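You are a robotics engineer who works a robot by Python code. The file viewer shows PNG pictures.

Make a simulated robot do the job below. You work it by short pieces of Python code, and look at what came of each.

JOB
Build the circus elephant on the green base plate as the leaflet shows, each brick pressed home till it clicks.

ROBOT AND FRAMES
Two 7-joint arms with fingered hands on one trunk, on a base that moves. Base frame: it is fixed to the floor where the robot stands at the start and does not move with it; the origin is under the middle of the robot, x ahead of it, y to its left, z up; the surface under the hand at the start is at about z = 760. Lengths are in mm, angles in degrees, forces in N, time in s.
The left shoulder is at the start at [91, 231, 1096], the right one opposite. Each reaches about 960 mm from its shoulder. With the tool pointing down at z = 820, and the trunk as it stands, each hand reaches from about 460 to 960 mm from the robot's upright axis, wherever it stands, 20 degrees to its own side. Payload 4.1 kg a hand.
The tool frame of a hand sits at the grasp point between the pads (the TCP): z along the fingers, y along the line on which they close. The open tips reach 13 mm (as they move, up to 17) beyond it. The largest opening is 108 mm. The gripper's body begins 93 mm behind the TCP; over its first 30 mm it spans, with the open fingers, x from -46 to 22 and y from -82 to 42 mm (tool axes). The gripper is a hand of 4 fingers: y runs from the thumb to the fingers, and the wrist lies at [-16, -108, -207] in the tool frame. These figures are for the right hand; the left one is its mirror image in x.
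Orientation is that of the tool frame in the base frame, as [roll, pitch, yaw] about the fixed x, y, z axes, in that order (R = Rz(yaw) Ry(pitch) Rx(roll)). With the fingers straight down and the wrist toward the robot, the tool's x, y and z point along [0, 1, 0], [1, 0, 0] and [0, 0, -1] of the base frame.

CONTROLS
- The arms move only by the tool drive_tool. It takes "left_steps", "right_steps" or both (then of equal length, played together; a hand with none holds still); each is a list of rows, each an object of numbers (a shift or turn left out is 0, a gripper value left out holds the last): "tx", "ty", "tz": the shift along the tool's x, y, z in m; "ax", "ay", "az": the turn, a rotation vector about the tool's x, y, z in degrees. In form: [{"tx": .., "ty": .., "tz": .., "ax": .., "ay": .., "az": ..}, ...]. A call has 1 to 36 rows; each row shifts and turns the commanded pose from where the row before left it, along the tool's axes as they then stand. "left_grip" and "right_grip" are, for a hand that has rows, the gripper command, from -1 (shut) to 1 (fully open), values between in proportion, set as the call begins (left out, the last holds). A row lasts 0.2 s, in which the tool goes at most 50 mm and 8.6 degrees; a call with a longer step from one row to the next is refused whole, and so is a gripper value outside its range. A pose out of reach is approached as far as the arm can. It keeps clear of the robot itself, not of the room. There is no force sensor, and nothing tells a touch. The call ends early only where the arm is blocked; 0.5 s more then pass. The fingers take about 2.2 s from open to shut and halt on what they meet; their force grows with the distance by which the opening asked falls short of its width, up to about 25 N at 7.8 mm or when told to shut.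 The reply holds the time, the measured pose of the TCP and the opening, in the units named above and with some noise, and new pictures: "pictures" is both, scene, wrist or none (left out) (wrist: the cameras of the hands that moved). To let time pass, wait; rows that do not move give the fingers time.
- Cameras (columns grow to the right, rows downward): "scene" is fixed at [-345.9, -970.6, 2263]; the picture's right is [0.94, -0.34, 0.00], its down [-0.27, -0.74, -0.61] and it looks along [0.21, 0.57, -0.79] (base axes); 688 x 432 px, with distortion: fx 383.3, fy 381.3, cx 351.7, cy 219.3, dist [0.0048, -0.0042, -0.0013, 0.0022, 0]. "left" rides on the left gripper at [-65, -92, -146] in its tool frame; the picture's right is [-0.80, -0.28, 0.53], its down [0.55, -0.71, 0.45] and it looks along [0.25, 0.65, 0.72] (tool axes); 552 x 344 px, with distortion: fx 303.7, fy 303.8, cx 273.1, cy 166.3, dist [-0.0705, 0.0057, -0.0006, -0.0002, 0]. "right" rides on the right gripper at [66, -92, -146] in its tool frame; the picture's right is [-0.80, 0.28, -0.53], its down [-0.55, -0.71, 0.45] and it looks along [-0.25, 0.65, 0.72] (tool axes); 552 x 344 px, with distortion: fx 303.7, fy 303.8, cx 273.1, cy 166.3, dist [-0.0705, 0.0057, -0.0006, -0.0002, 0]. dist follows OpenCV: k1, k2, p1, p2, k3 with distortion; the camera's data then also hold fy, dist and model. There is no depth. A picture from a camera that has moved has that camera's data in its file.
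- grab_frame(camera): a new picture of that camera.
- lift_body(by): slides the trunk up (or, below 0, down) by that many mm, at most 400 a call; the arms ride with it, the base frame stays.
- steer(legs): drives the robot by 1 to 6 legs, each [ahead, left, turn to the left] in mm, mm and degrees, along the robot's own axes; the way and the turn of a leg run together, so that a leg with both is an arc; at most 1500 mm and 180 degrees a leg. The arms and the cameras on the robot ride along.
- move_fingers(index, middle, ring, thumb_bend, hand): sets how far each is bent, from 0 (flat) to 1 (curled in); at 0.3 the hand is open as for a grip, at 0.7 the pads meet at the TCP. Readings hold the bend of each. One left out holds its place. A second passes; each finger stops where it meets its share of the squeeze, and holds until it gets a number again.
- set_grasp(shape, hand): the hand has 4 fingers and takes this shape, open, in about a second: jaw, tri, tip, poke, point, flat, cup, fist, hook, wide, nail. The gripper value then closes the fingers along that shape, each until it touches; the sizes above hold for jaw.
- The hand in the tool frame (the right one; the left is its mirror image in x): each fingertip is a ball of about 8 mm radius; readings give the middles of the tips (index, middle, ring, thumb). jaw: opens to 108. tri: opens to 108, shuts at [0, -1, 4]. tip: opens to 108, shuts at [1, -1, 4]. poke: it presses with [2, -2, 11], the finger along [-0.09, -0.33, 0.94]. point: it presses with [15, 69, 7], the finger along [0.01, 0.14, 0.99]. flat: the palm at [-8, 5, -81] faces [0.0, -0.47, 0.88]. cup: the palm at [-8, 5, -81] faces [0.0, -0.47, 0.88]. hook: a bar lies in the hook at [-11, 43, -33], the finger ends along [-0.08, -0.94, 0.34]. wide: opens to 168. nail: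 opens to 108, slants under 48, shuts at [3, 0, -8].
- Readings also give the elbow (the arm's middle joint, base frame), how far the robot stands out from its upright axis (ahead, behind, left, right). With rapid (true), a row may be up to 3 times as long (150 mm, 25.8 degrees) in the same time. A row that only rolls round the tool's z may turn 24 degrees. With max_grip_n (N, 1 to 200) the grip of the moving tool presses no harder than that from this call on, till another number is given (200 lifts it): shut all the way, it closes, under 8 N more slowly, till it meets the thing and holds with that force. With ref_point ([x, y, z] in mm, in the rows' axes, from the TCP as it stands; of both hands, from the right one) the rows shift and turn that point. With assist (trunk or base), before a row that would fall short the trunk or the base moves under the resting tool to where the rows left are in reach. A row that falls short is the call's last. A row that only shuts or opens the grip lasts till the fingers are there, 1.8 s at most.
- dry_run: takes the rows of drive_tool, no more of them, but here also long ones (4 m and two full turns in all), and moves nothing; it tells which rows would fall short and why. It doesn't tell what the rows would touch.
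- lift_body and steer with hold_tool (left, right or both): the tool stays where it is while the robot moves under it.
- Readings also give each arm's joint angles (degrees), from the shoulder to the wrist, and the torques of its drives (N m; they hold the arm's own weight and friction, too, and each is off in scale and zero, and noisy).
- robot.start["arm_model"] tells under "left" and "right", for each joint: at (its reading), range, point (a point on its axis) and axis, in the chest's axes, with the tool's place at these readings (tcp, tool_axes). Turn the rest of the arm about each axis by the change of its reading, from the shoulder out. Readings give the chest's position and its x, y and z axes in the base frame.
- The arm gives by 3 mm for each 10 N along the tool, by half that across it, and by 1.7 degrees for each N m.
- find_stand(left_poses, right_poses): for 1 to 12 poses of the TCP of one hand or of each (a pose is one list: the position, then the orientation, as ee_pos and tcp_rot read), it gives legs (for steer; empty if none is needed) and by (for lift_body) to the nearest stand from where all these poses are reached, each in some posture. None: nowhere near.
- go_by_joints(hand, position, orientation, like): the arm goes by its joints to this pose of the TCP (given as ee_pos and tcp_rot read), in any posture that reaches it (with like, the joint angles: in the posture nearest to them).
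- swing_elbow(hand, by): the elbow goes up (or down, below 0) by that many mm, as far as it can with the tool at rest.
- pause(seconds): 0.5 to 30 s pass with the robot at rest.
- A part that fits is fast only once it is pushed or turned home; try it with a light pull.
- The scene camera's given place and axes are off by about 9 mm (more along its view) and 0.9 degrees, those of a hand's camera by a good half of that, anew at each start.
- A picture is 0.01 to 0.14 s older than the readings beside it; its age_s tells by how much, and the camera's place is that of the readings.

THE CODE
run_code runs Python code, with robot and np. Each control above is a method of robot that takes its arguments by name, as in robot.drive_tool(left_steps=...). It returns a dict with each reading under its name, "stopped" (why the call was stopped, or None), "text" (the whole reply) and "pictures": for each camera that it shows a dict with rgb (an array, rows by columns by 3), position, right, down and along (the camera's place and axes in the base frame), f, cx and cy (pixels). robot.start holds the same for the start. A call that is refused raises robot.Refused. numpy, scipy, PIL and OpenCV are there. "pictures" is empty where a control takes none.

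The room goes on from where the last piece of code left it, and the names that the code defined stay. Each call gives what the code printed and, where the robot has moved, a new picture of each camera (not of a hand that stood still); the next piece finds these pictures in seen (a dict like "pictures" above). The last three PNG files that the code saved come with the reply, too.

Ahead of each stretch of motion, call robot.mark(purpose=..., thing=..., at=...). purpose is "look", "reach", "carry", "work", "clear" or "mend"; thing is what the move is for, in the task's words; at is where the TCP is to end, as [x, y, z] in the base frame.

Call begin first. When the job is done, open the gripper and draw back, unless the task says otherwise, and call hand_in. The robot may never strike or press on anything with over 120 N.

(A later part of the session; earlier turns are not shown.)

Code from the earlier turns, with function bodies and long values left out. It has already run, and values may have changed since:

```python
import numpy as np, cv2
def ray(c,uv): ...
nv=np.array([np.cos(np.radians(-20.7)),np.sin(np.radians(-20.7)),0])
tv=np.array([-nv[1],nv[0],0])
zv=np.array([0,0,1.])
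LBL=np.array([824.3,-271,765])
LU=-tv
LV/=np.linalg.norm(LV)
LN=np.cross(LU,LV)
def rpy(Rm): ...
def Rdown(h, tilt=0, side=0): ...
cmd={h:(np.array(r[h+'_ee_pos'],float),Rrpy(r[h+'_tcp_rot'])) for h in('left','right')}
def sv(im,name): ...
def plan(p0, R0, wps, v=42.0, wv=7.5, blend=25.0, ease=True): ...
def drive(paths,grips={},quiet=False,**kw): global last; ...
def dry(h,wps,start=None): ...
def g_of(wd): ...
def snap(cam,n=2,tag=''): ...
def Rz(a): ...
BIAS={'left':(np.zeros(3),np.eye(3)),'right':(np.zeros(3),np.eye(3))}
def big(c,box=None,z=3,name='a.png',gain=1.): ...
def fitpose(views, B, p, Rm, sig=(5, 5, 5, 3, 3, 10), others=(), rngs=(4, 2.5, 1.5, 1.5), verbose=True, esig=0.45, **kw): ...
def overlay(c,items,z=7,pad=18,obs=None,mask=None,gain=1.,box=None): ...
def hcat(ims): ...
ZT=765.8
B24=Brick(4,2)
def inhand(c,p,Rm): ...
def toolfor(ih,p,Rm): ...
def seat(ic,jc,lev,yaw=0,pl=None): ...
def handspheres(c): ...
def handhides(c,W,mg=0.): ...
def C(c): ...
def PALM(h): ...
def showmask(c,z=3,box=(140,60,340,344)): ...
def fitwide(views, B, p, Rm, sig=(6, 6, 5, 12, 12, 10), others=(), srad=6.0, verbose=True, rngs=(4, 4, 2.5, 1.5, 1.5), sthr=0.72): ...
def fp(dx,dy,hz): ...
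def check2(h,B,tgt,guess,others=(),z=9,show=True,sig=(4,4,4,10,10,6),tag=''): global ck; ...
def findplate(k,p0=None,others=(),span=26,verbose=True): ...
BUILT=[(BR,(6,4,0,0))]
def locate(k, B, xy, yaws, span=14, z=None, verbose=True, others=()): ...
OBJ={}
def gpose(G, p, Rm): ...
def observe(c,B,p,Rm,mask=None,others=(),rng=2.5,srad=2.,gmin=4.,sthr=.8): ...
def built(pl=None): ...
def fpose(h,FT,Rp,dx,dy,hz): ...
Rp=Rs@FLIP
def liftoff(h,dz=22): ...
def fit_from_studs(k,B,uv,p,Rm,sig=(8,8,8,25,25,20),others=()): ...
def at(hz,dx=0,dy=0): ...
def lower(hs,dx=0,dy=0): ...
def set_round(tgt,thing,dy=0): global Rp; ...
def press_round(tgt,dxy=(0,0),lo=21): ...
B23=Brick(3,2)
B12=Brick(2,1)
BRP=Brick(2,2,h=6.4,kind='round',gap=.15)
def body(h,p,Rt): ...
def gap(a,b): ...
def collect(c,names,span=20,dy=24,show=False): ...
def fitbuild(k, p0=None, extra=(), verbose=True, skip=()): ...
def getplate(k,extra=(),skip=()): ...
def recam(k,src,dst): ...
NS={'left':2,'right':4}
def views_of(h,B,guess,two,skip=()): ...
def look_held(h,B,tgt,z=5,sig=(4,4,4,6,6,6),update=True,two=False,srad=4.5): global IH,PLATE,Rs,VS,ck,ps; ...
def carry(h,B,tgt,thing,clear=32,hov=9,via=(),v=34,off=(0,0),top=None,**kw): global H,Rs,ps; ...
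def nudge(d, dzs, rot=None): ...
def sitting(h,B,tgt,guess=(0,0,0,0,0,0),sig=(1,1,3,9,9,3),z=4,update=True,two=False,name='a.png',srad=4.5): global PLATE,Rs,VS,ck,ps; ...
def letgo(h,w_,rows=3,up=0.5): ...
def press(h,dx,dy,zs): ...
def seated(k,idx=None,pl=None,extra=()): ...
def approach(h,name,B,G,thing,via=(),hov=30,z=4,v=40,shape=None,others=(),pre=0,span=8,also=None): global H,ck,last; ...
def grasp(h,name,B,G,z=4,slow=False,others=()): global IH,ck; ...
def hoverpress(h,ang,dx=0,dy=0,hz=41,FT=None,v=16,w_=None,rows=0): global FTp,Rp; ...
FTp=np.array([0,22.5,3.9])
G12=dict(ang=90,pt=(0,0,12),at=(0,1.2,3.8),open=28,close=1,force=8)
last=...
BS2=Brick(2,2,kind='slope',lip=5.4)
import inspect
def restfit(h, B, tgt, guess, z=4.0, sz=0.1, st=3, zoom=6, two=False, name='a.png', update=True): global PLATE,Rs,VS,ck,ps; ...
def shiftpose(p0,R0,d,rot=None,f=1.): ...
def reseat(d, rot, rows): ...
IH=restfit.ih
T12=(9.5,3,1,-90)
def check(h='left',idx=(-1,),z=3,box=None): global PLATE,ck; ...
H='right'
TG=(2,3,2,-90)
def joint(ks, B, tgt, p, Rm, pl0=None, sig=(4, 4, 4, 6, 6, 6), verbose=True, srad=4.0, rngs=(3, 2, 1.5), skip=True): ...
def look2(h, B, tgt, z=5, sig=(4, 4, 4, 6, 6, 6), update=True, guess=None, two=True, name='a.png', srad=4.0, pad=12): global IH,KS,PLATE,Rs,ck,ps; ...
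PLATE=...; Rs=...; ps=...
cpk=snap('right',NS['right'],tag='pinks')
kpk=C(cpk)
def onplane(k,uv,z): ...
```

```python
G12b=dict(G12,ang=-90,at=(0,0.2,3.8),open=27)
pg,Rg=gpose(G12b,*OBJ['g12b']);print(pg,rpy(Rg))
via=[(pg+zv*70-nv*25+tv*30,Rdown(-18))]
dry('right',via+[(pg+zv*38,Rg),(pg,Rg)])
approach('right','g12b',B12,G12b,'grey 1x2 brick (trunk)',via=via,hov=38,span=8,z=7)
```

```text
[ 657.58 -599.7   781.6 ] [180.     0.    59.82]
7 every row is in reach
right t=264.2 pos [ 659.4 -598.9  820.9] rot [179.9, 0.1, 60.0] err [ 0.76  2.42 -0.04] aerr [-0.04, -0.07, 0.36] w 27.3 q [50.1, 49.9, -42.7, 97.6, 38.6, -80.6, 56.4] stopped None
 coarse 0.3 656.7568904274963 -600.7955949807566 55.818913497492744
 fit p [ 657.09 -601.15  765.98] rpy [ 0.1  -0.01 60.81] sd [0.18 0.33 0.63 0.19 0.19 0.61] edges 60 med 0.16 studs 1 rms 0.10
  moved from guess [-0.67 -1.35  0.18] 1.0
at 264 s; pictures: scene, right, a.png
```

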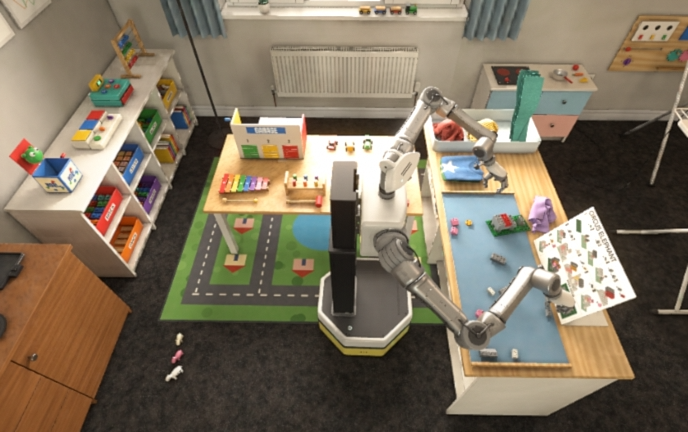

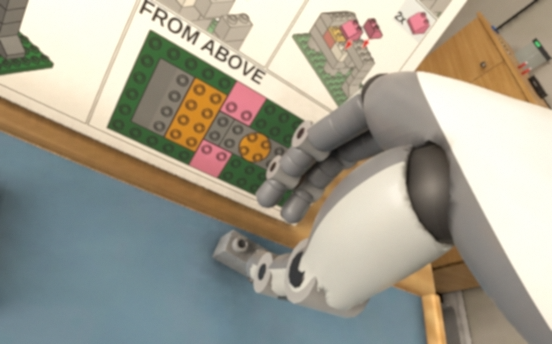

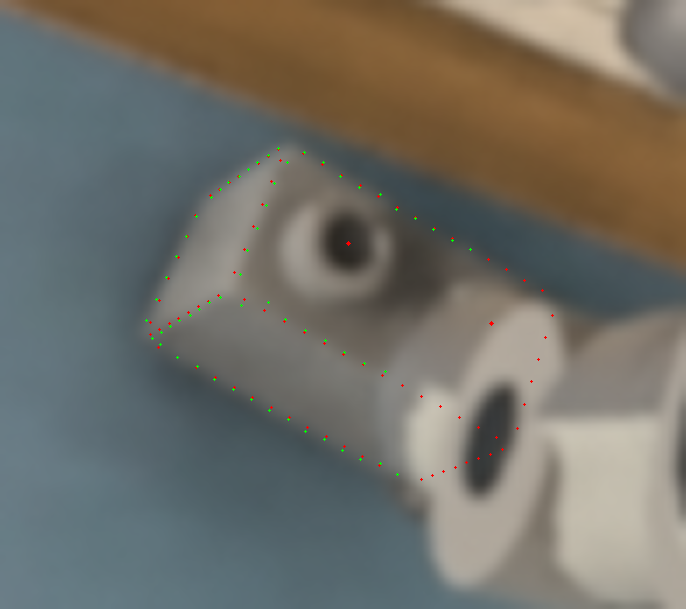

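```python
F=onplane(ck,[(0,97),(100,134),(200,177),(255,203)],762.);print(F@nv,OBJ['g12b'][0]@nv)
if (F@nv).min()-OBJ['g12b'][0]@nv>30:
    grasp('right','g12b',B12,G12b,z=7);print(last['right_fingertips'])
```

```text
[869.25 875.58 877.77 876.86] 827.1613445784194
right t=265.8 pos [ 655.9 -603.1  780.7] rot [-179.5, 0.1, 60.5] err [-0.34  0.66 -0.14] aerr [-0.03, 0.29, 0.12] w 27.3 q [47.8, 49.7, -44.7, 96.2, 37.3, -76.7, 56.6] stopped None
 grip right 267.3 w 10.9 [[9.7, 11.5, 4.7], [-8.9, 12.4, 4.0], [-26.9, -7.7, -64.5], [-0.9, -14.9, 2.7]] None
 fit p [ 655.62 -601.7   765.52] rpy [ 1.07 -0.23 64.38] sd [0.4  0.61 1.01 0.75 0.66 0.74] edges 42 med 0.10 studs 1 rms 0.06
  in hand [ 0.6   0.33 15.47] [-179.33    0.44   -3.89] brick moved [-1.47 -0.55 -0.47] [0.64 0.75 3.57]
[[9.7, 11.5, 4.7], [-8.9, 12.4, 4.0], [-26.9, -7.7, -64.5], [-0.9, -14.9, 2.7]]
at 267 s; pictures: scene, right, b.png
```

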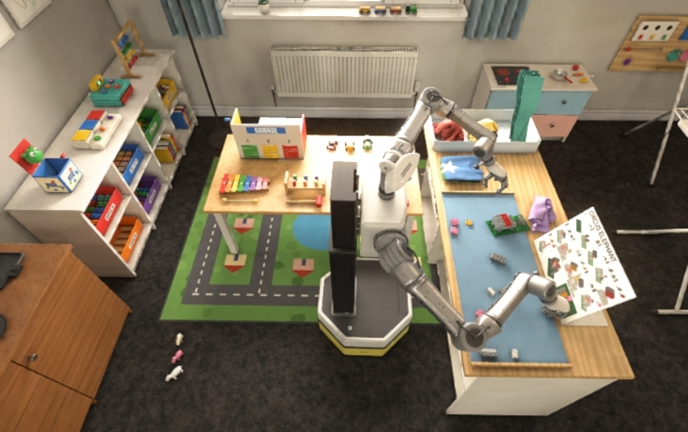

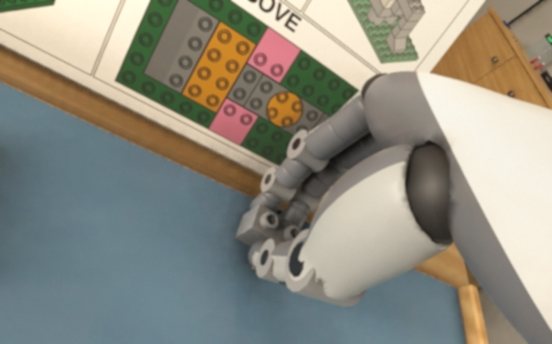

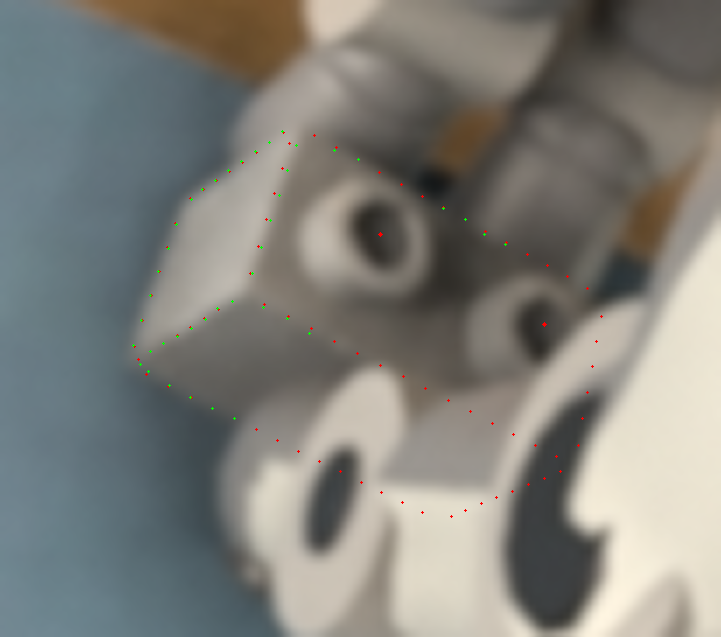

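```python
def carry(h,B,tgt,thing,clear=32,hov=9,via=(),v=34,off=(0,0),top=None,lean=None,**kw):
    global H,ps,Rs
    H=h;ps,Rs=seat(*tgt);Rpl=PLATE[1];pt,Rt=toolfor(IH,ps+zv*hov+Rpl@np.array([*off,0.]),Rs if lean is None else lean@Rs);p0,R0=cmd[h];p0=p0+BIAS[h][0];R0=BIAS[h][1]@R0
    robot.mark(purpose='carry',thing=thing,at=toolfor(IH,ps,Rs)[0].tolist())
    zt=max(pt[2]+12,p0[2]+clear) if top is None else pt[2]+top
    wps=[(np.r_[p0[:2],max(p0[2]+clear,zt-25)],R0)]+list(via)+[(np.r_[pt[:2],zt],Rt)]
    b,Bb=BIAS[h];pa=plan(*cmd[h],[(p-b,Bb.T@Rm) for p,Rm in wps+[(pt+zv*min(8,zt-pt[2]),Rt)]],v=v,blend=12)
    drive({h:pa+[(pt+zv*3-b,Bb.T@Rt),(pt-b,Bb.T@Rt)]})
    return look2(h,B,tgt,**kw)
T12b=(9.5,3,2,90)
d=carry('right',B12,T12b,'grey 1x2 brick (trunk)',clear=45,hov=11,top=20,z=7)
```

```text
right t=272.0 pos [ 811.  -159.1  837. ] rot [179.1, -0.1, 78.6] err [-0.75  1.57 -0.  ] aerr [0.29, 0.02, 0.14] w 10.2 q [74.7, 4.8, -60.1, 69.2, 33.2, -80.6, 64.3] stopped None
 plate[right] [ 757.88 -148.18  767.23] [ 0.17  0.06 -6.7 ] studs 21 rms 0.16
 plate[left] [ 756.54 -150.79  766.49] [-0.1  -0.03 -7.53] studs 41 rms 0.13
  joint: sd [0.32 0.23 0.36 0.54 0.79 0.45] studs [2, 1] edges [39, 39] rms 0.28
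  off seat [-2.21  2.89 10.13] turn [ 1.19 -0.5  -1.  ]
  in hand [ 0.87 -0.77 15.08] [-177.83    0.7    -3.56]
  tips on seat [[5.8, -10.4, 20.1], [-13.0, -9.3, 21.5], [-2.1, 18.2, 22.3]] w 10.2 give [-0.8   0.71 -0.48]
at 272 s; pictures: scene, right, a.png
```

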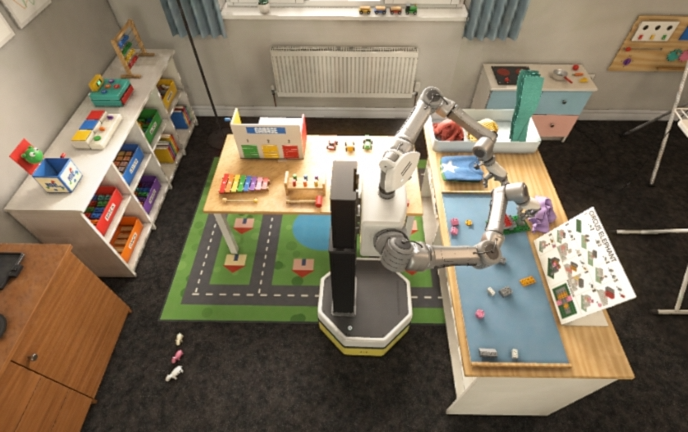

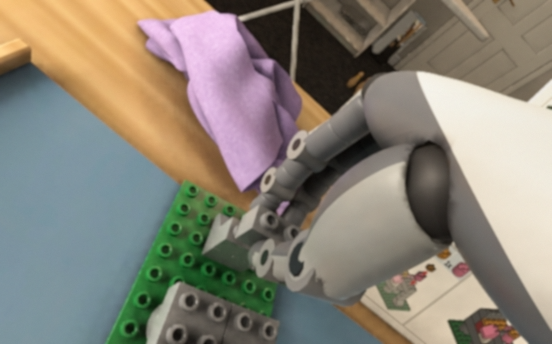

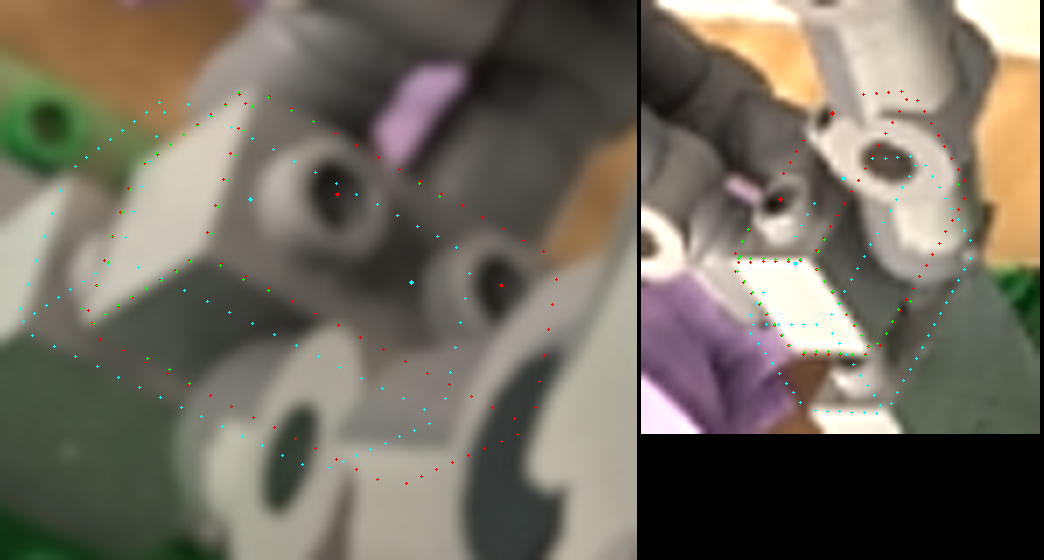

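```python
lower([9,7,5.5,4.8])
d=look2('right',B12,T12b,update=False,z=7)
```

```text
right t=273.2 pos [ 812.1 -157.7  830.1] rot [178.0, 0.5, 79.9] err [-2.5   0.91 -1.58] aerr [0.13, 0.18, 0.44] w 10.2 q [74.2, 4.7, -61.1, 69.3, 32.0, -79.2, 63.8] stopped None
 plate[right] [ 757.69 -148.13  768.23] [ 0.2   0.11 -6.7 ] studs 20 rms 0.17
 plate[left] [ 756.51 -150.86  766.43] [-0.06 -0.01 -7.53] studs 40 rms 0.13
  joint: sd [0.41 0.29 0.5  0.53 0.83 0.47] studs [2, 0] edges [42, 37] rms 0.18
  off seat [-0.36  0.82  3.94] turn [ 0.06 -0.11  0.4 ]
  in hand [ 0.75 -0.52 15.62] [-177.75    1.01   -3.6 ]
  tips on seat [[8.2, -11.8, 14.6], [-10.5, -11.1, 16.2], [-0.3, 16.6, 16.3]] w 10.2 give [-1.23  0.07  0.73]
at 273 s; pictures: scene, right, a.png
```

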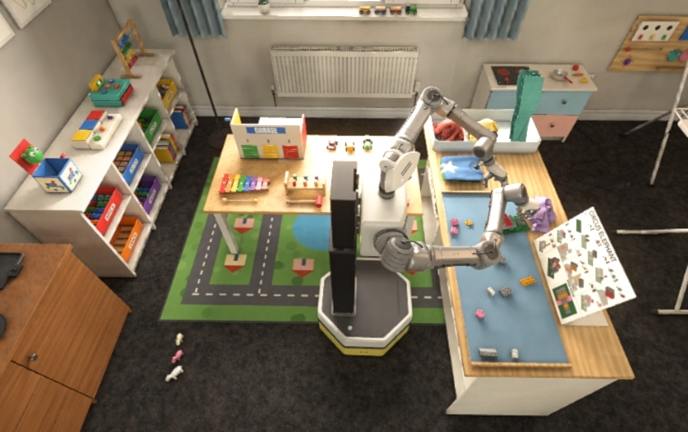

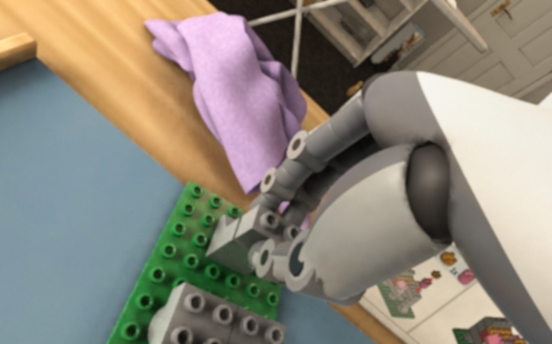

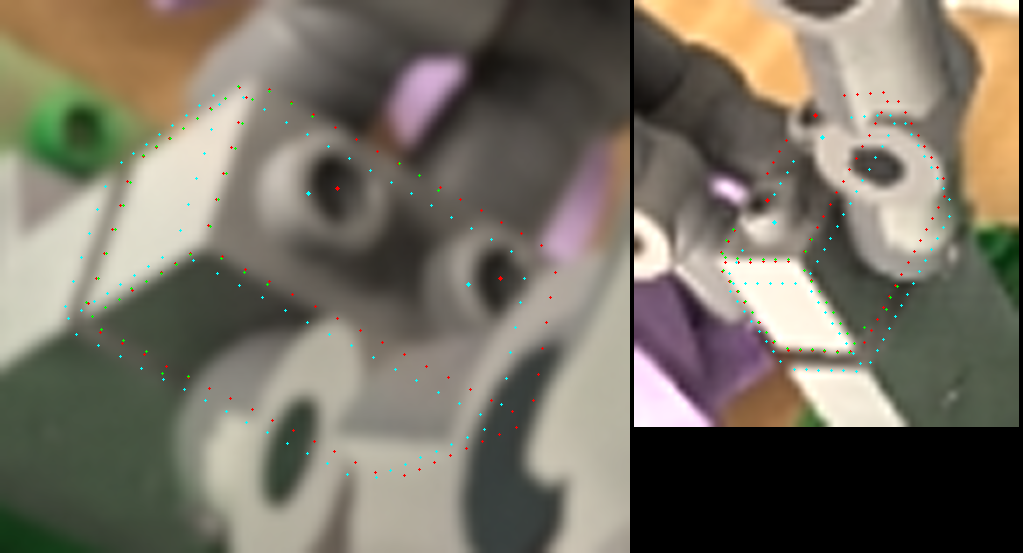

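```python
for k,W,P in zip(joint.ks,joint.W,joint.P):
    for B,t in [(B12,T12),(BS2,(10,3,0,0))]:
        p,Rm=seat(*t,pl=P);oth=[(b_,*seat(*t2,pl=P)) for b_,t2 in BUILT if t2!=t]+[(B12,*W)]
        q,Q=fitpose([(k,None)],B,p,Rm,sig=(2,2,.02,.02,.02,.02),others=oth,rngs=(2,1.5,1.5),verbose=False);print(k['name'],t,P[1].T@(q-p),fitpose.sd[:2],len(fitpose.obs[0][0][0]))
    q,Q=fitpose([(k,None)],B12,*W,sig=(2,2,.02,.02,.02,.02),rngs=(2,1.5,1.5),verbose=False);print(k['name'],'held',P[1].T@(q-seat(*T12b,pl=P)[0]))
kr,kl=joint.ks
sv(hcat([big(kr,[195,200,275,280],10,None,1.1),overlay(kr,[(B12,*joint.W[0]),(B12,*seat(*T12,pl=joint.P[0]))],z=10,box=[195,200,275,280])]),'a.png')
sv(hcat([big(kl,[285,20,350,100],10,None,.9),overlay(kl,[(B12,*joint.W[1]),(B12,*seat(*T12,pl=joint.P[1]))],z=10,box=[285,20,350,100],gain=.9)]),'b.png')
```

```text
right (9.5, 3, 1, -90) [-0.1  -0.36  0.  ] [0.23 0.16] 29
right (10, 3, 0, 0) [-0.01 -0.48  0.  ] [0.14 0.13] 54
right held [-0.83 -0.32  3.94]
left (9.5, 3, 1, -90) [ 0.03 -0.41 -0.  ] [0.26 0.24] 44
left (10, 3, 0, 0) [ 0.01 -0.41 -0.  ] [0.2  0.17] 60
left held [-0.62 -0.59  3.94]
at 273 s; pictures: a.png, b.png
```

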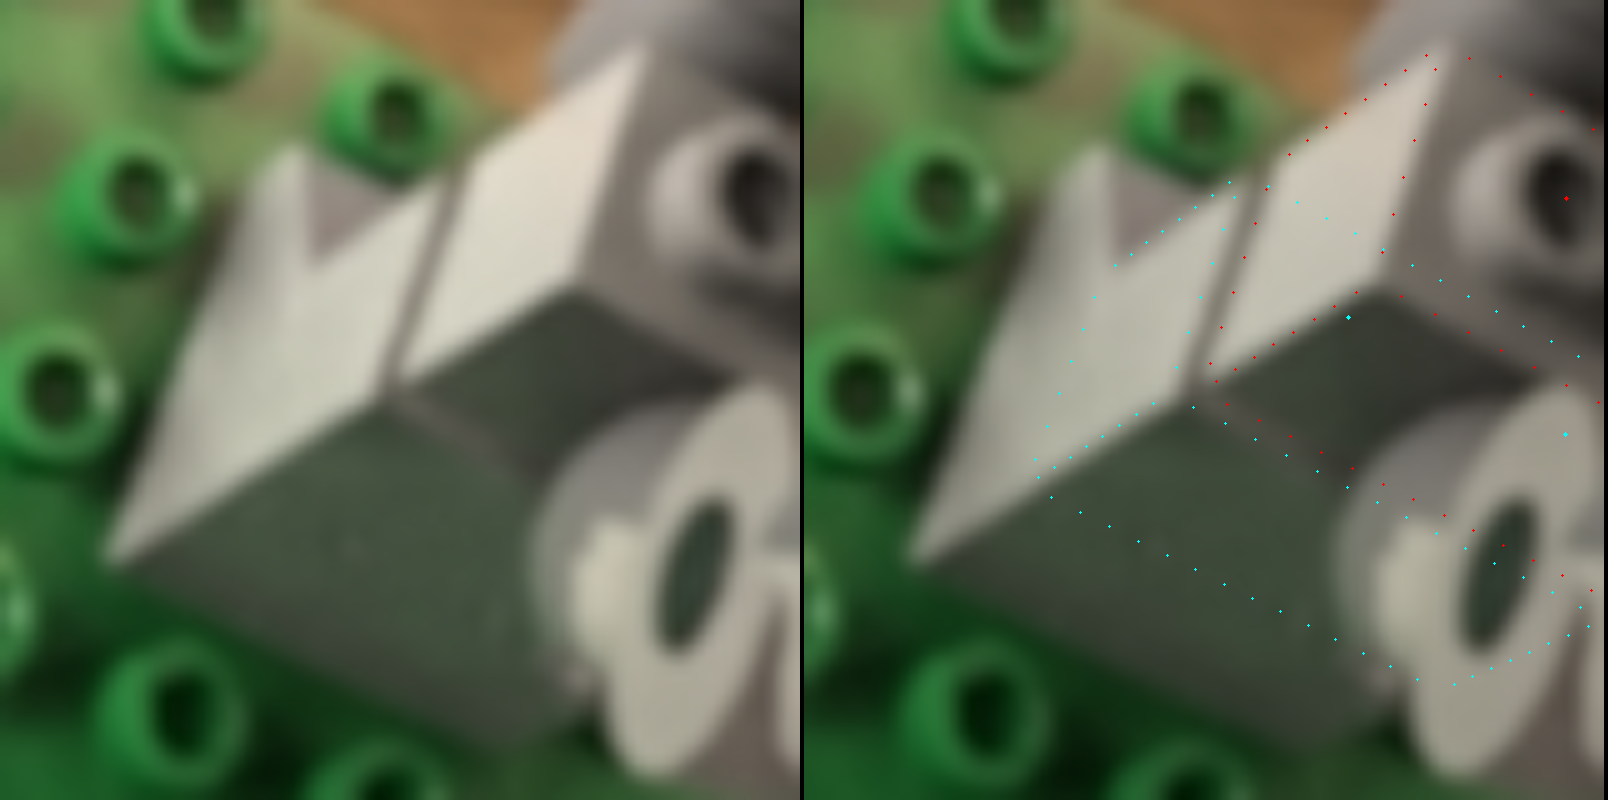

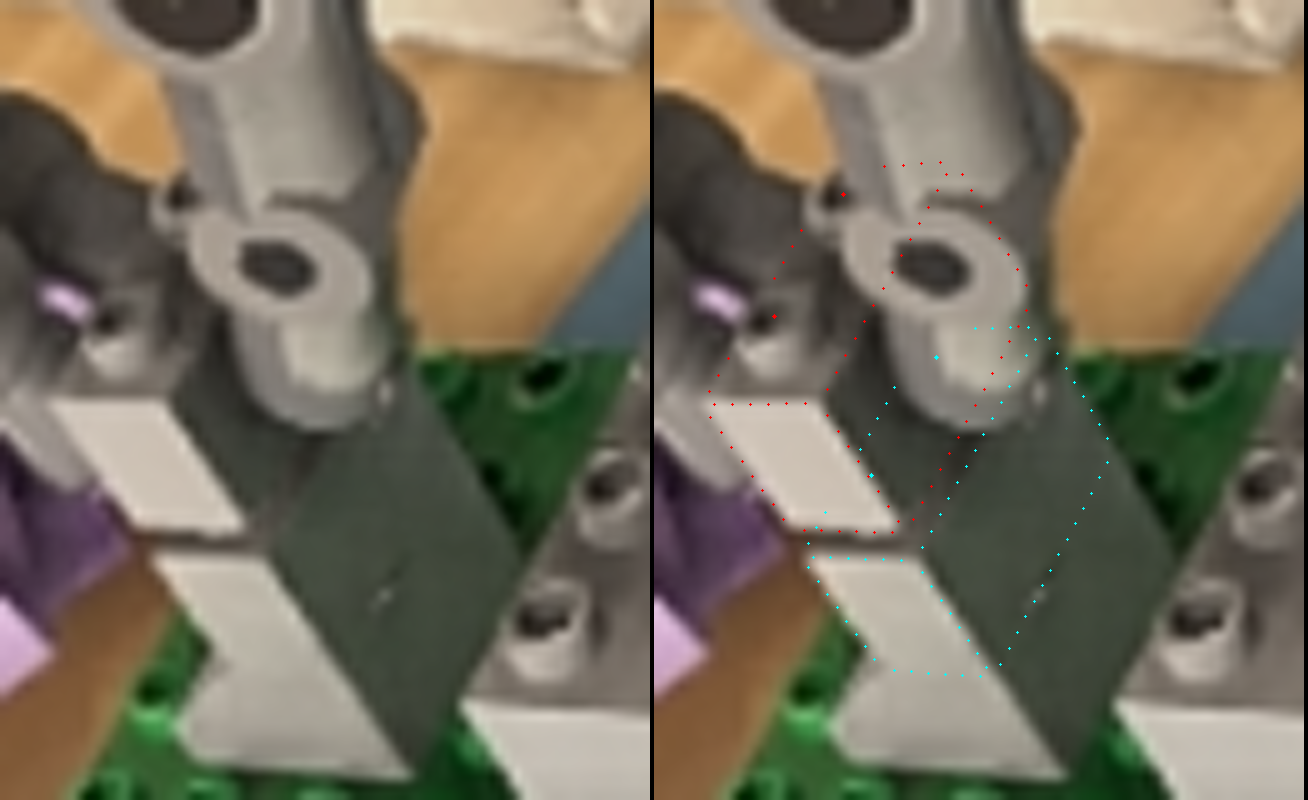

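```python
robot.mark(purpose='work',thing='grey 1x2 brick (trunk): press home',at=toolfor(IH,ps,Rs)[0].tolist())
p0,R0=shiftpose(*cmd['right'],(0,0.45))
drive({'right':[(p0-zv*z,R0) for z in(0,1,2.5,4.5,6.5,8.5,10.5,10.5)]},{'right':g_of(1)},max_grip_n=16)
d=look2('right',B12,T12b,guess=(0,0,0.3,0,0,0),update=False,z=7)
```

```text
right t=275.3 pos [ 813.2 -156.1  826.8] rot [177.6, 0.3, 80.0] err [-1.84  2.56  5.62] aerr [0.25, -0.25, 0.55] w 10.0 q [73.8, 4.4, -61.3, 68.8, 31.4, -78.4, 63.9] stopped None
 plate[right] [ 758.03 -147.95  766.58] [ 0.28  0.03 -6.8 ] studs 20 rms 0.15
 plate[left] [ 757.53 -149.39  767.07] [-0.07 -0.14 -7.45] studs 40 rms 0.13
  joint: sd [0.53 0.36 0.64 0.56 0.9  0.66] studs [1, 0] edges [40, 37] rms 0.17
  off seat [0.07 1.59 4.01] turn [-4.12  6.14 -2.59]
  tips on seat [[8.1, -11.5, 9.5], [-10.5, -10.9, 12.1], [0.2, 15.2, 11.6]] w 10.0 give [-1.02  0.72  5.1 ]
at 275 s; pictures: scene, right, a.png
```

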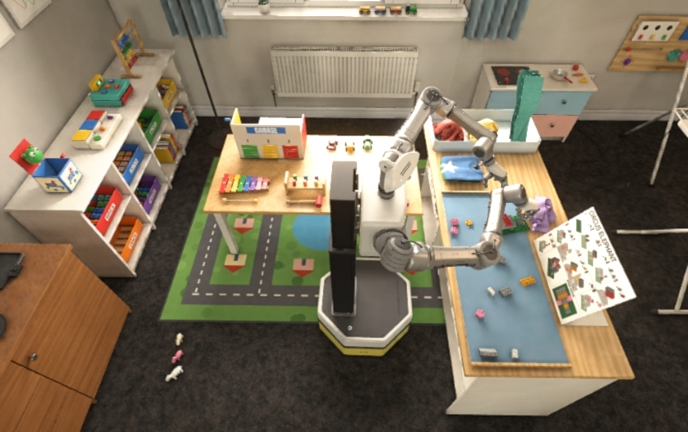

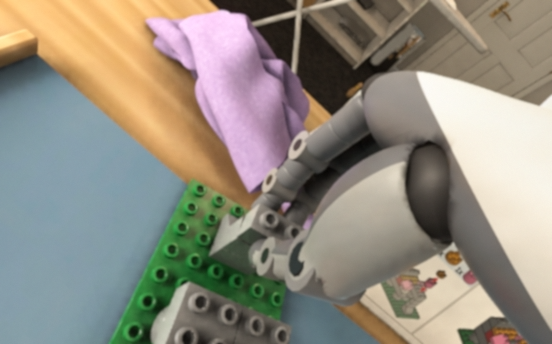

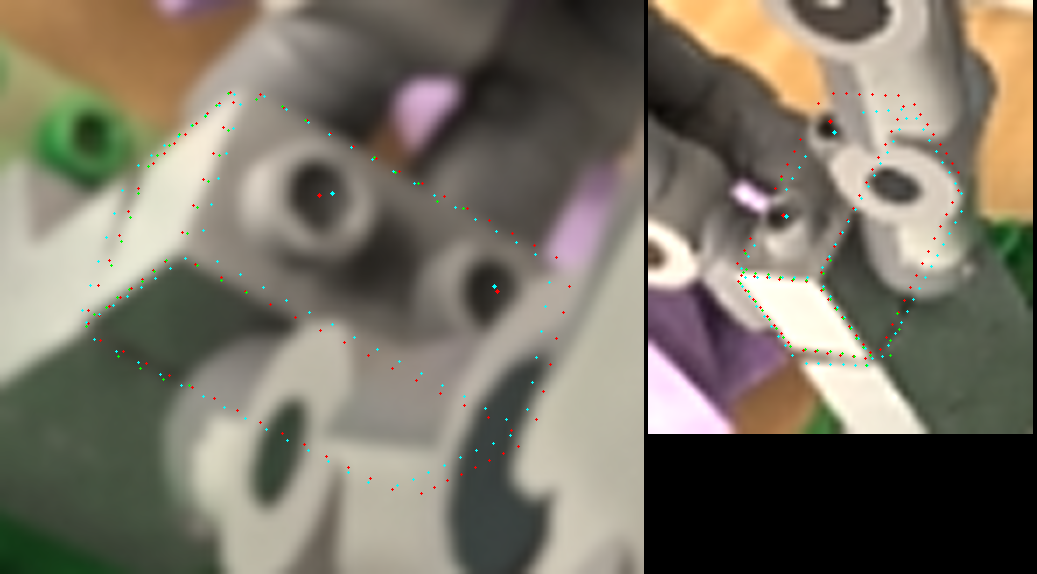

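```python
IH=inhand(look2.c,*joint.W[0])
robot.mark(purpose='mend',thing='grey 1x2 brick (trunk): missed its studs',at=toolfor(IH,ps,Rs)[0].tolist())
drive({'right':[(p0-zv*z,R0) for z in(7,4,1.5,0.5)]},{'right':g_of(1)},max_grip_n=10)
d=look2('right',B12,T12b,z=7);print(last['right_fingertips'])
```

```text
right t=276.6 pos [ 812.4 -156.6  830.5] rot [178.1, 0.5, 80.0] err [-2.64  2.06 -0.68] aerr [0.15, 0.27, 0.54] w 9.3 q [74.1, 4.6, -60.9, 69.2, 31.8, -79.2, 63.7] stopped None
 plate[right] [ 758.05 -148.03  769.34] [ 0.17 -1.11 -6.84] studs 20 rms 0.20
 plate[left] [ 757.08 -149.26  769.47] [ 0.   -1.48 -7.41] studs 42 rms 0.13
  joint: sd [0.51 0.34 0.64 0.61 0.91 0.67] studs [1, 0] edges [40, 36] rms 0.18
  off seat [-0.63  0.05  1.92] turn [-1.48  4.19  0.12]
  in hand [ 0.72 -0.94 12.66] [179.56  -3.4   -3.3 ]
  tips on seat [[8.5, -11.9, 10.4], [-10.6, -12.3, 9.8], [-0.6, 14.1, 11.7]] w 9.3 give [-1.1  -0.25 -1.4 ]
[[10.4, 10.7, 4.3], [-8.7, 12.1, 5.1], [-26.5, -4.1, -71.0], [-0.2, -14.8, 2.6]]
at 277 s; pictures: scene, right, a.png
```

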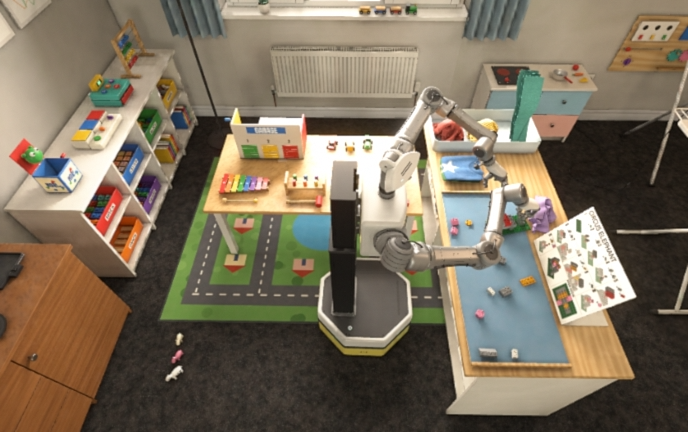

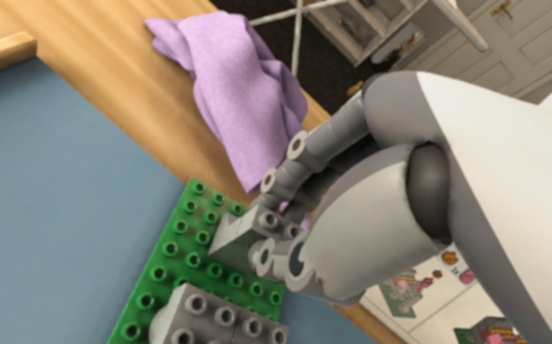

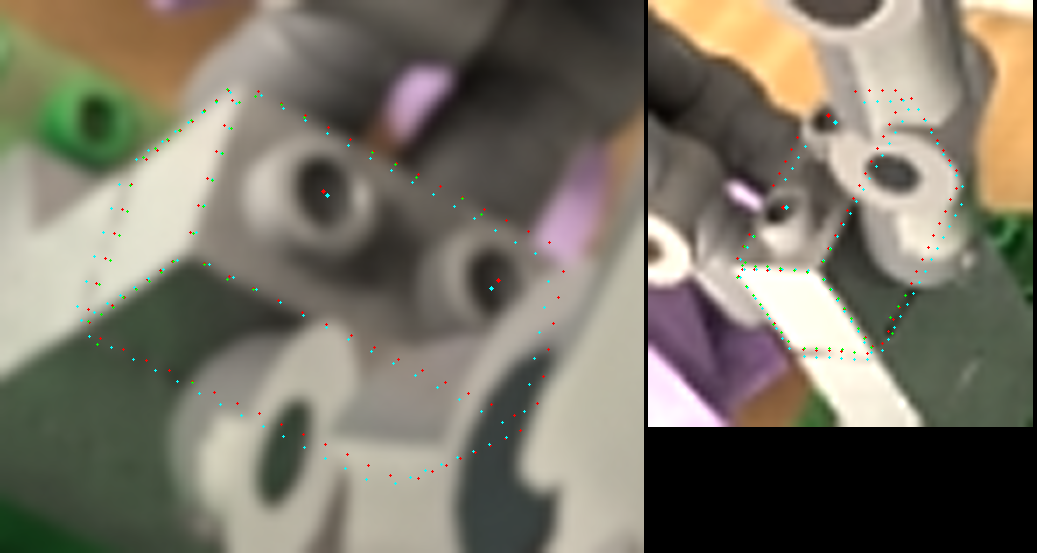

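```python
robot.mark(purpose='work',thing='grey 1x2 brick (trunk): press home',at=(cmd['right'][0]-zv*5).tolist())
p1,R1=cmd['right'];pa=[]
for f,z in[(.2,-2.5),(.5,-5),(.8,-7.5),(1,-10),(1,-12.5),(1,-12.5)]:
    p,Rm=shiftpose(p1,R1,(0,0),(0,5.,0),f);pa.append((p+zv*z,Rm))
drive({'right':pa},{'right':g_of(1)},max_grip_n=20)
PLATE=(PLATE[0]-zv*2.5,Rz(rpy(PLATE[1])[2]))
d=look2('right',B12,T12b,guess=(0,0,0.5,0,1,0),update=False,z=7)
```

```text
right t=278.3 pos [ 812.1 -158.2  823.2] rot [177.9, -4.5, 80.1] err [-2.81  1.56  4.62] aerr [0.07, -0.24, 0.54] w 8.6 q [71.4, 5.8, -59.0, 71.0, 31.6, -76.1, 64.6] stopped None
 plate[right] [ 755.77 -148.1   767.11] [ 0.27  0.05 -6.92] studs 19 rms 0.14
 plate[left] [ 755.73 -149.21  767.51] [-0.07 -0.2  -7.63] studs 39 rms 0.12
  joint: sd [0.46 0.27 0.52 0.77 1.06 0.69] studs [1, 0] edges [35, 29] rms 0.15
  off seat [-0.34  0.03 -0.37] turn [0.59 0.31 0.82]
  tips on seat [[8.1, -12.1, 8.1], [-11.0, -12.6, 7.2], [-0.6, 12.3, 7.4]] w 8.6 give [-1.    0.01  5.86]
at 280 s; pictures: scene, right, a.png
```

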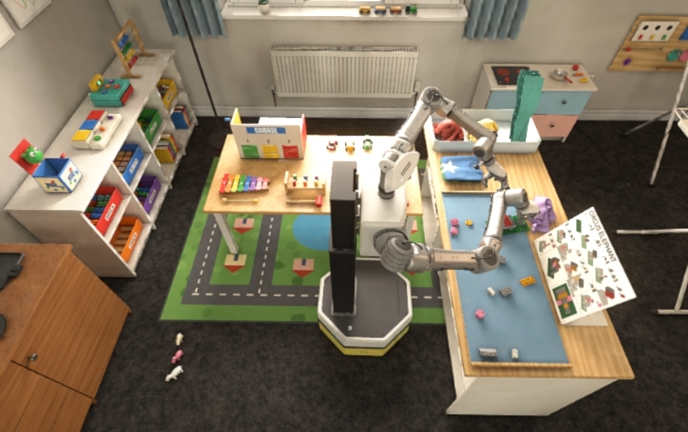

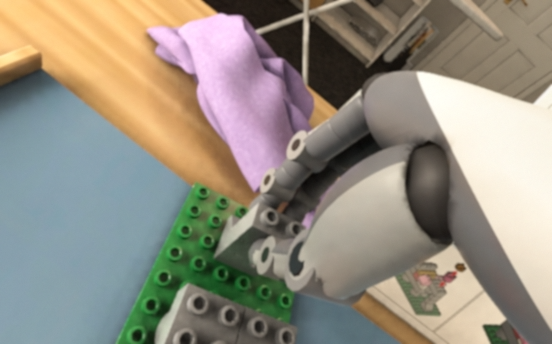

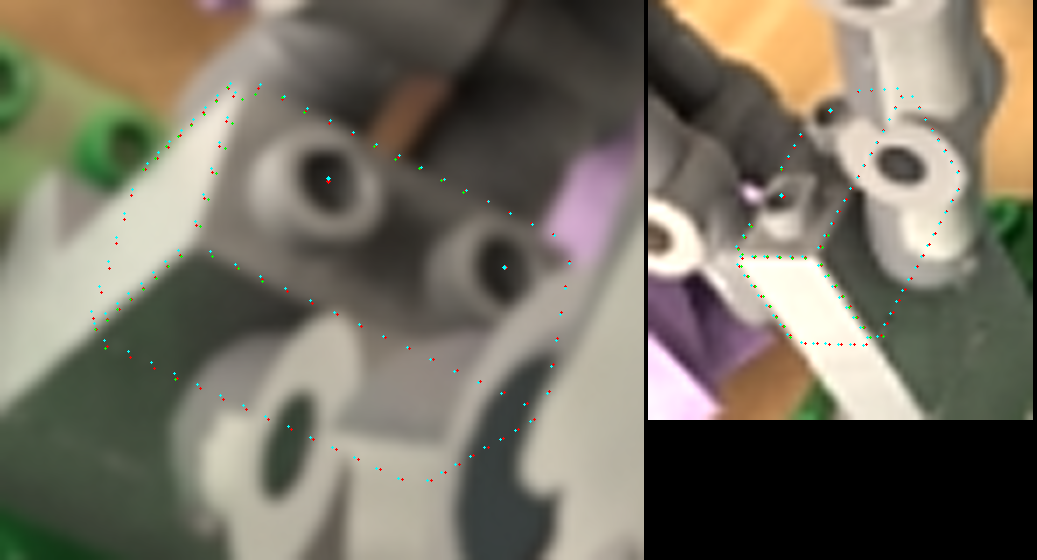

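```python
p1,R1=cmd['right'];sh=np.array([-18.,10.,0])
robot.mark(purpose='mend',thing='green base plate: slide back toward its place',at=(p1+sh+zv*5).tolist())
drive({'right':[(p1+zv*3,R1)]+[(p1+zv*5.3+sh*f,R1) for f in(0.05,.3,.65,.93,1)]},quiet=True)
robot.mark(purpose='clear',thing='grey 1x2 brick (trunk)',at=(p1+sh+zv*50).tolist())
letgo('right',26,rows=2,up=0.8)
BUILT.append((B12,T12b));PLATE=(PLATE[0]+sh,PLATE[1])
p0,R0=cmd['right']
drive({'right':[(p0+zv*z,R0) for z in(8,24,42)]},quiet=True)
check('left',idx=(-1,))
G23=dict(ang=90,pt=(0,0,12.5),at=(0,1.4,3.8),open=46,close=16,force=9)
pg,Rg=gpose(G23,*OBJ['g23']);print(pg,rpy(Rg))
dry('right',[(pg+zv*75,Rg),(pg+zv*40,Rg),(pg,Rg)])
T23=(6.5,3,2,0);pt,Rt=gpose(G23,*seat(*T23));print(pt,rpy(Rt))
t=dry('right',[(pg+zv*75,Rg),(pt+zv*30,Rt),(pt,Rt),(pt+zv*15-Rt[:,1]*30,Rt)])
```

```text
plate[left] [ 738.14 -139.72  767.25] [-0.09 -0.19 -7.9 ] studs 44 rms 0.11
   brick (9.5, 3, 2, 90) dz -0.14 +- 0.15 tilt [-0.29 -0.24] studs 2 edges 58
  plate from start [ 11.94 -10.52   1.45] 15.9
[ 540.26 -461.81  782.1 ] [ 180.      0.   -173.39]
7 every row is in reach
[ 745.68 -142.09  828.37] [-179.91    0.19  172.1 ]
11 every row is in reach
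at 285 s; pictures: scene, right, a.png
```

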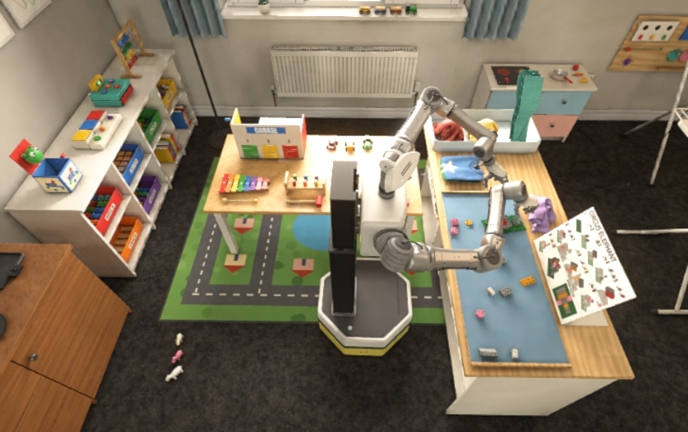

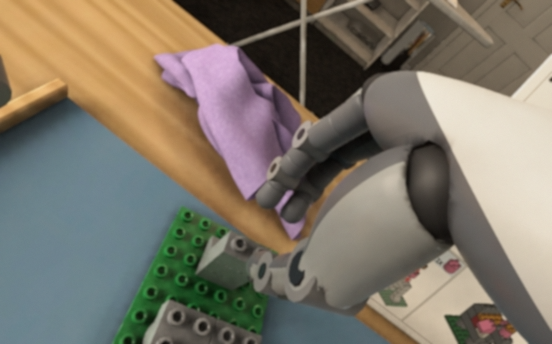

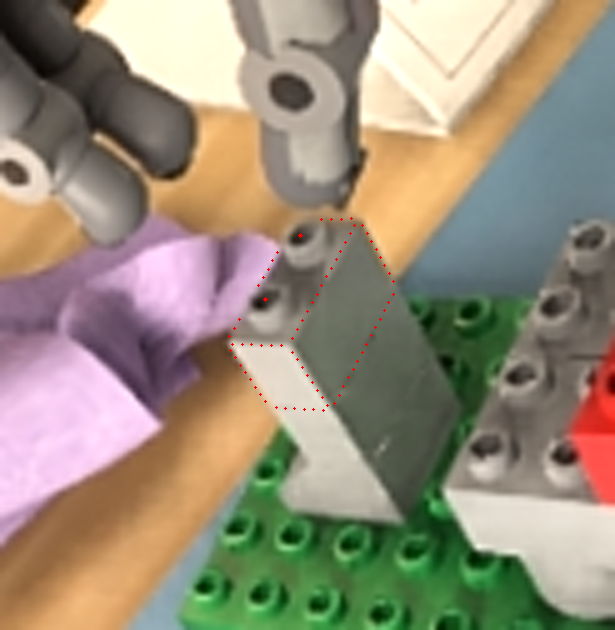

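```python
e=approach('right','g23',B23,G23,'grey 2x3 brick',via=[(pg+zv*72+np.array([25,40,0]),Rdown(85))],hov=40,span=8)
sv(big(ck,None,2,None),'c.png')
if e<5: grasp('right','g23',B23,G23);print(last['right_fingertips'])
```

```text
right t=288.5 pos [ 539.9 -464.1  822. ] rot [-180.0, 0.1, -173.7] err [-2.46  0.37 -1.44] aerr [0.06, -0.08, 0.2] w 44.7 q [54.8, 53.6, -39.4, 98.1, 110.0, -91.5, -64.3] stopped None
 coarse 0.59 540.0975549530235 -457.9170785825066 6.614030913533438
 fit p [ 539.93 -457.95  766.26] rpy [0.13 0.09 6.18] sd [0.14 0.23 0.4  0.18 0.18 0.19] edges 83 med 0.14 studs 6 rms 0.05
  moved from guess [-0.17  2.47  0.46] -0.4
right t=289.9 pos [ 540.4 -463.4  782.8] rot [-180.0, 0.0, -173.8] err [-1.99 -0.41 -1.5 ] aerr [0.14, -0.29, 0.21] w 44.7 q [52.1, 52.0, -40.8, 97.0, 106.9, -89.7, -66.7] stopped None
 grip right 291.2 w 26.8 [[8.9, 21.9, 4.5], [-9.2, 21.5, 4.3], [-27.2, -7.2, -64.0], [0.1, -21.5, 2.2]] None
 fit p [ 540.5  -460.05  766.48] rpy [-0.39 -0.48  5.41] sd [0.24 0.39 0.49 0.48 0.44 0.24] edges 59 med 0.08 studs 4 rms 0.11
  in hand [ 0.27  0.93 16.27] [ 179.58    0.48 -179.16] brick moved [ 0.58 -2.1   0.22] [-0.46 -0.61 -0.77]
[[8.9, 21.9, 4.5], [-9.2, 21.5, 4.3], [-27.2, -7.2, -64.0], [0.1, -21.5, 2.2]]
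at 291 s; pictures: scene, right, a.png, c.png, b.png
```

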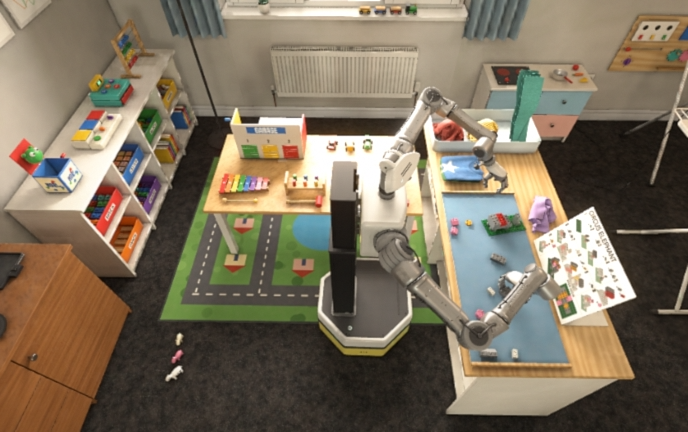

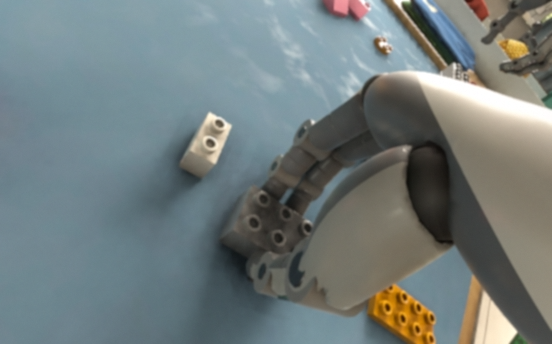

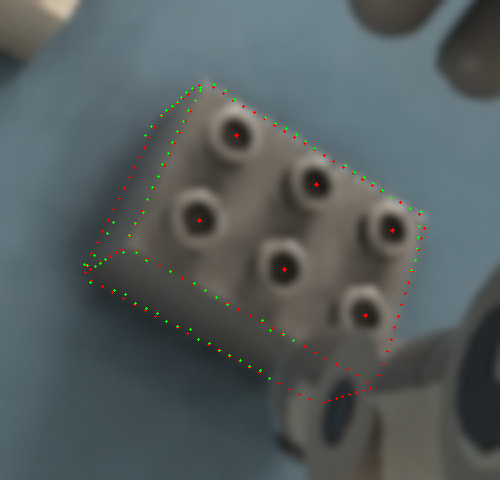

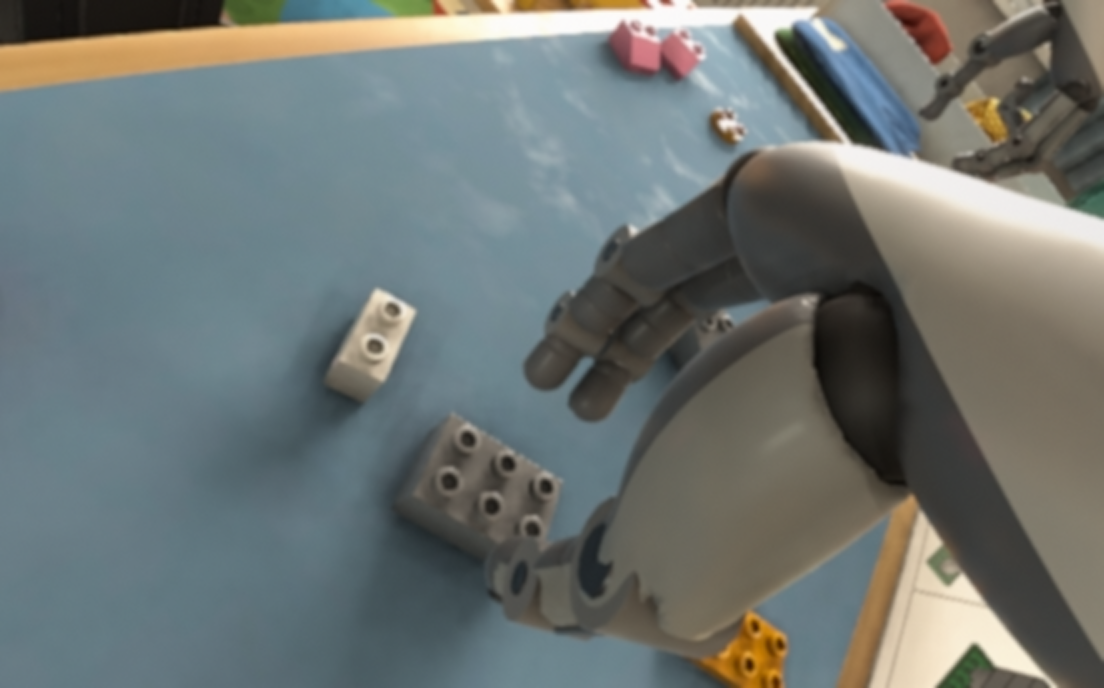

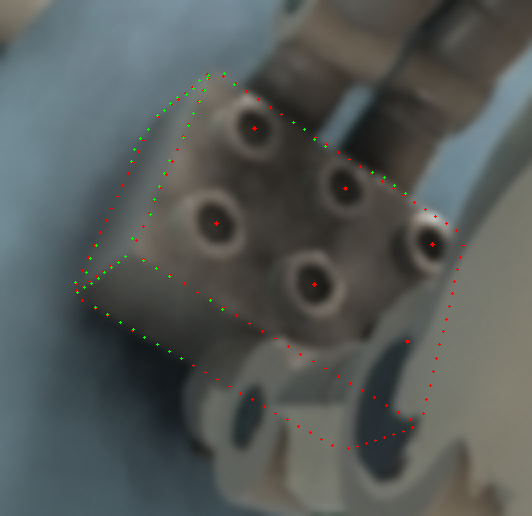

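```python
d=carry('right',B23,T23,'grey 2x3 brick',clear=60,hov=11,top=22,off=(7,0),z=5)
```

```text
right t=294.9 pos [ 752.  -143.4  840.2] rot [179.7, -0.5, 173.0] err [-2.98  2.18 -0.81] aerr [0.17, -0.07, 0.32] w 26.4 q [79.3, 9.4, -50.4, 58.7, 93.0, -76.9, -45.7] stopped None
 plate[right] [ 737.35 -137.47  766.84] [-0.09  0.22 -7.22] studs 31 rms 0.22
 plate[left] [ 738.18 -139.64  767.33] [-0.07 -0.2  -7.89] studs 38 rms 0.10
  joint: sd [0.07 0.09 0.08 0.31 0.24 0.18] studs [5, 3] edges [64, 58] rms 0.26
  off seat [ 6.43 -1.3  12.63] turn [-0.11  1.01  0.66]
  in hand [ 0.64  0.41 16.62] [179.36  -0.82 179.66]
  tips on seat [[-2.7, 18.8, 25.5], [16.2, 19.7, 25.1], [7.1, -23.3, 26.8]] w 26.4 give [-0.66  1.49  1.61]
at 295 s; pictures: scene, right, a.png
```

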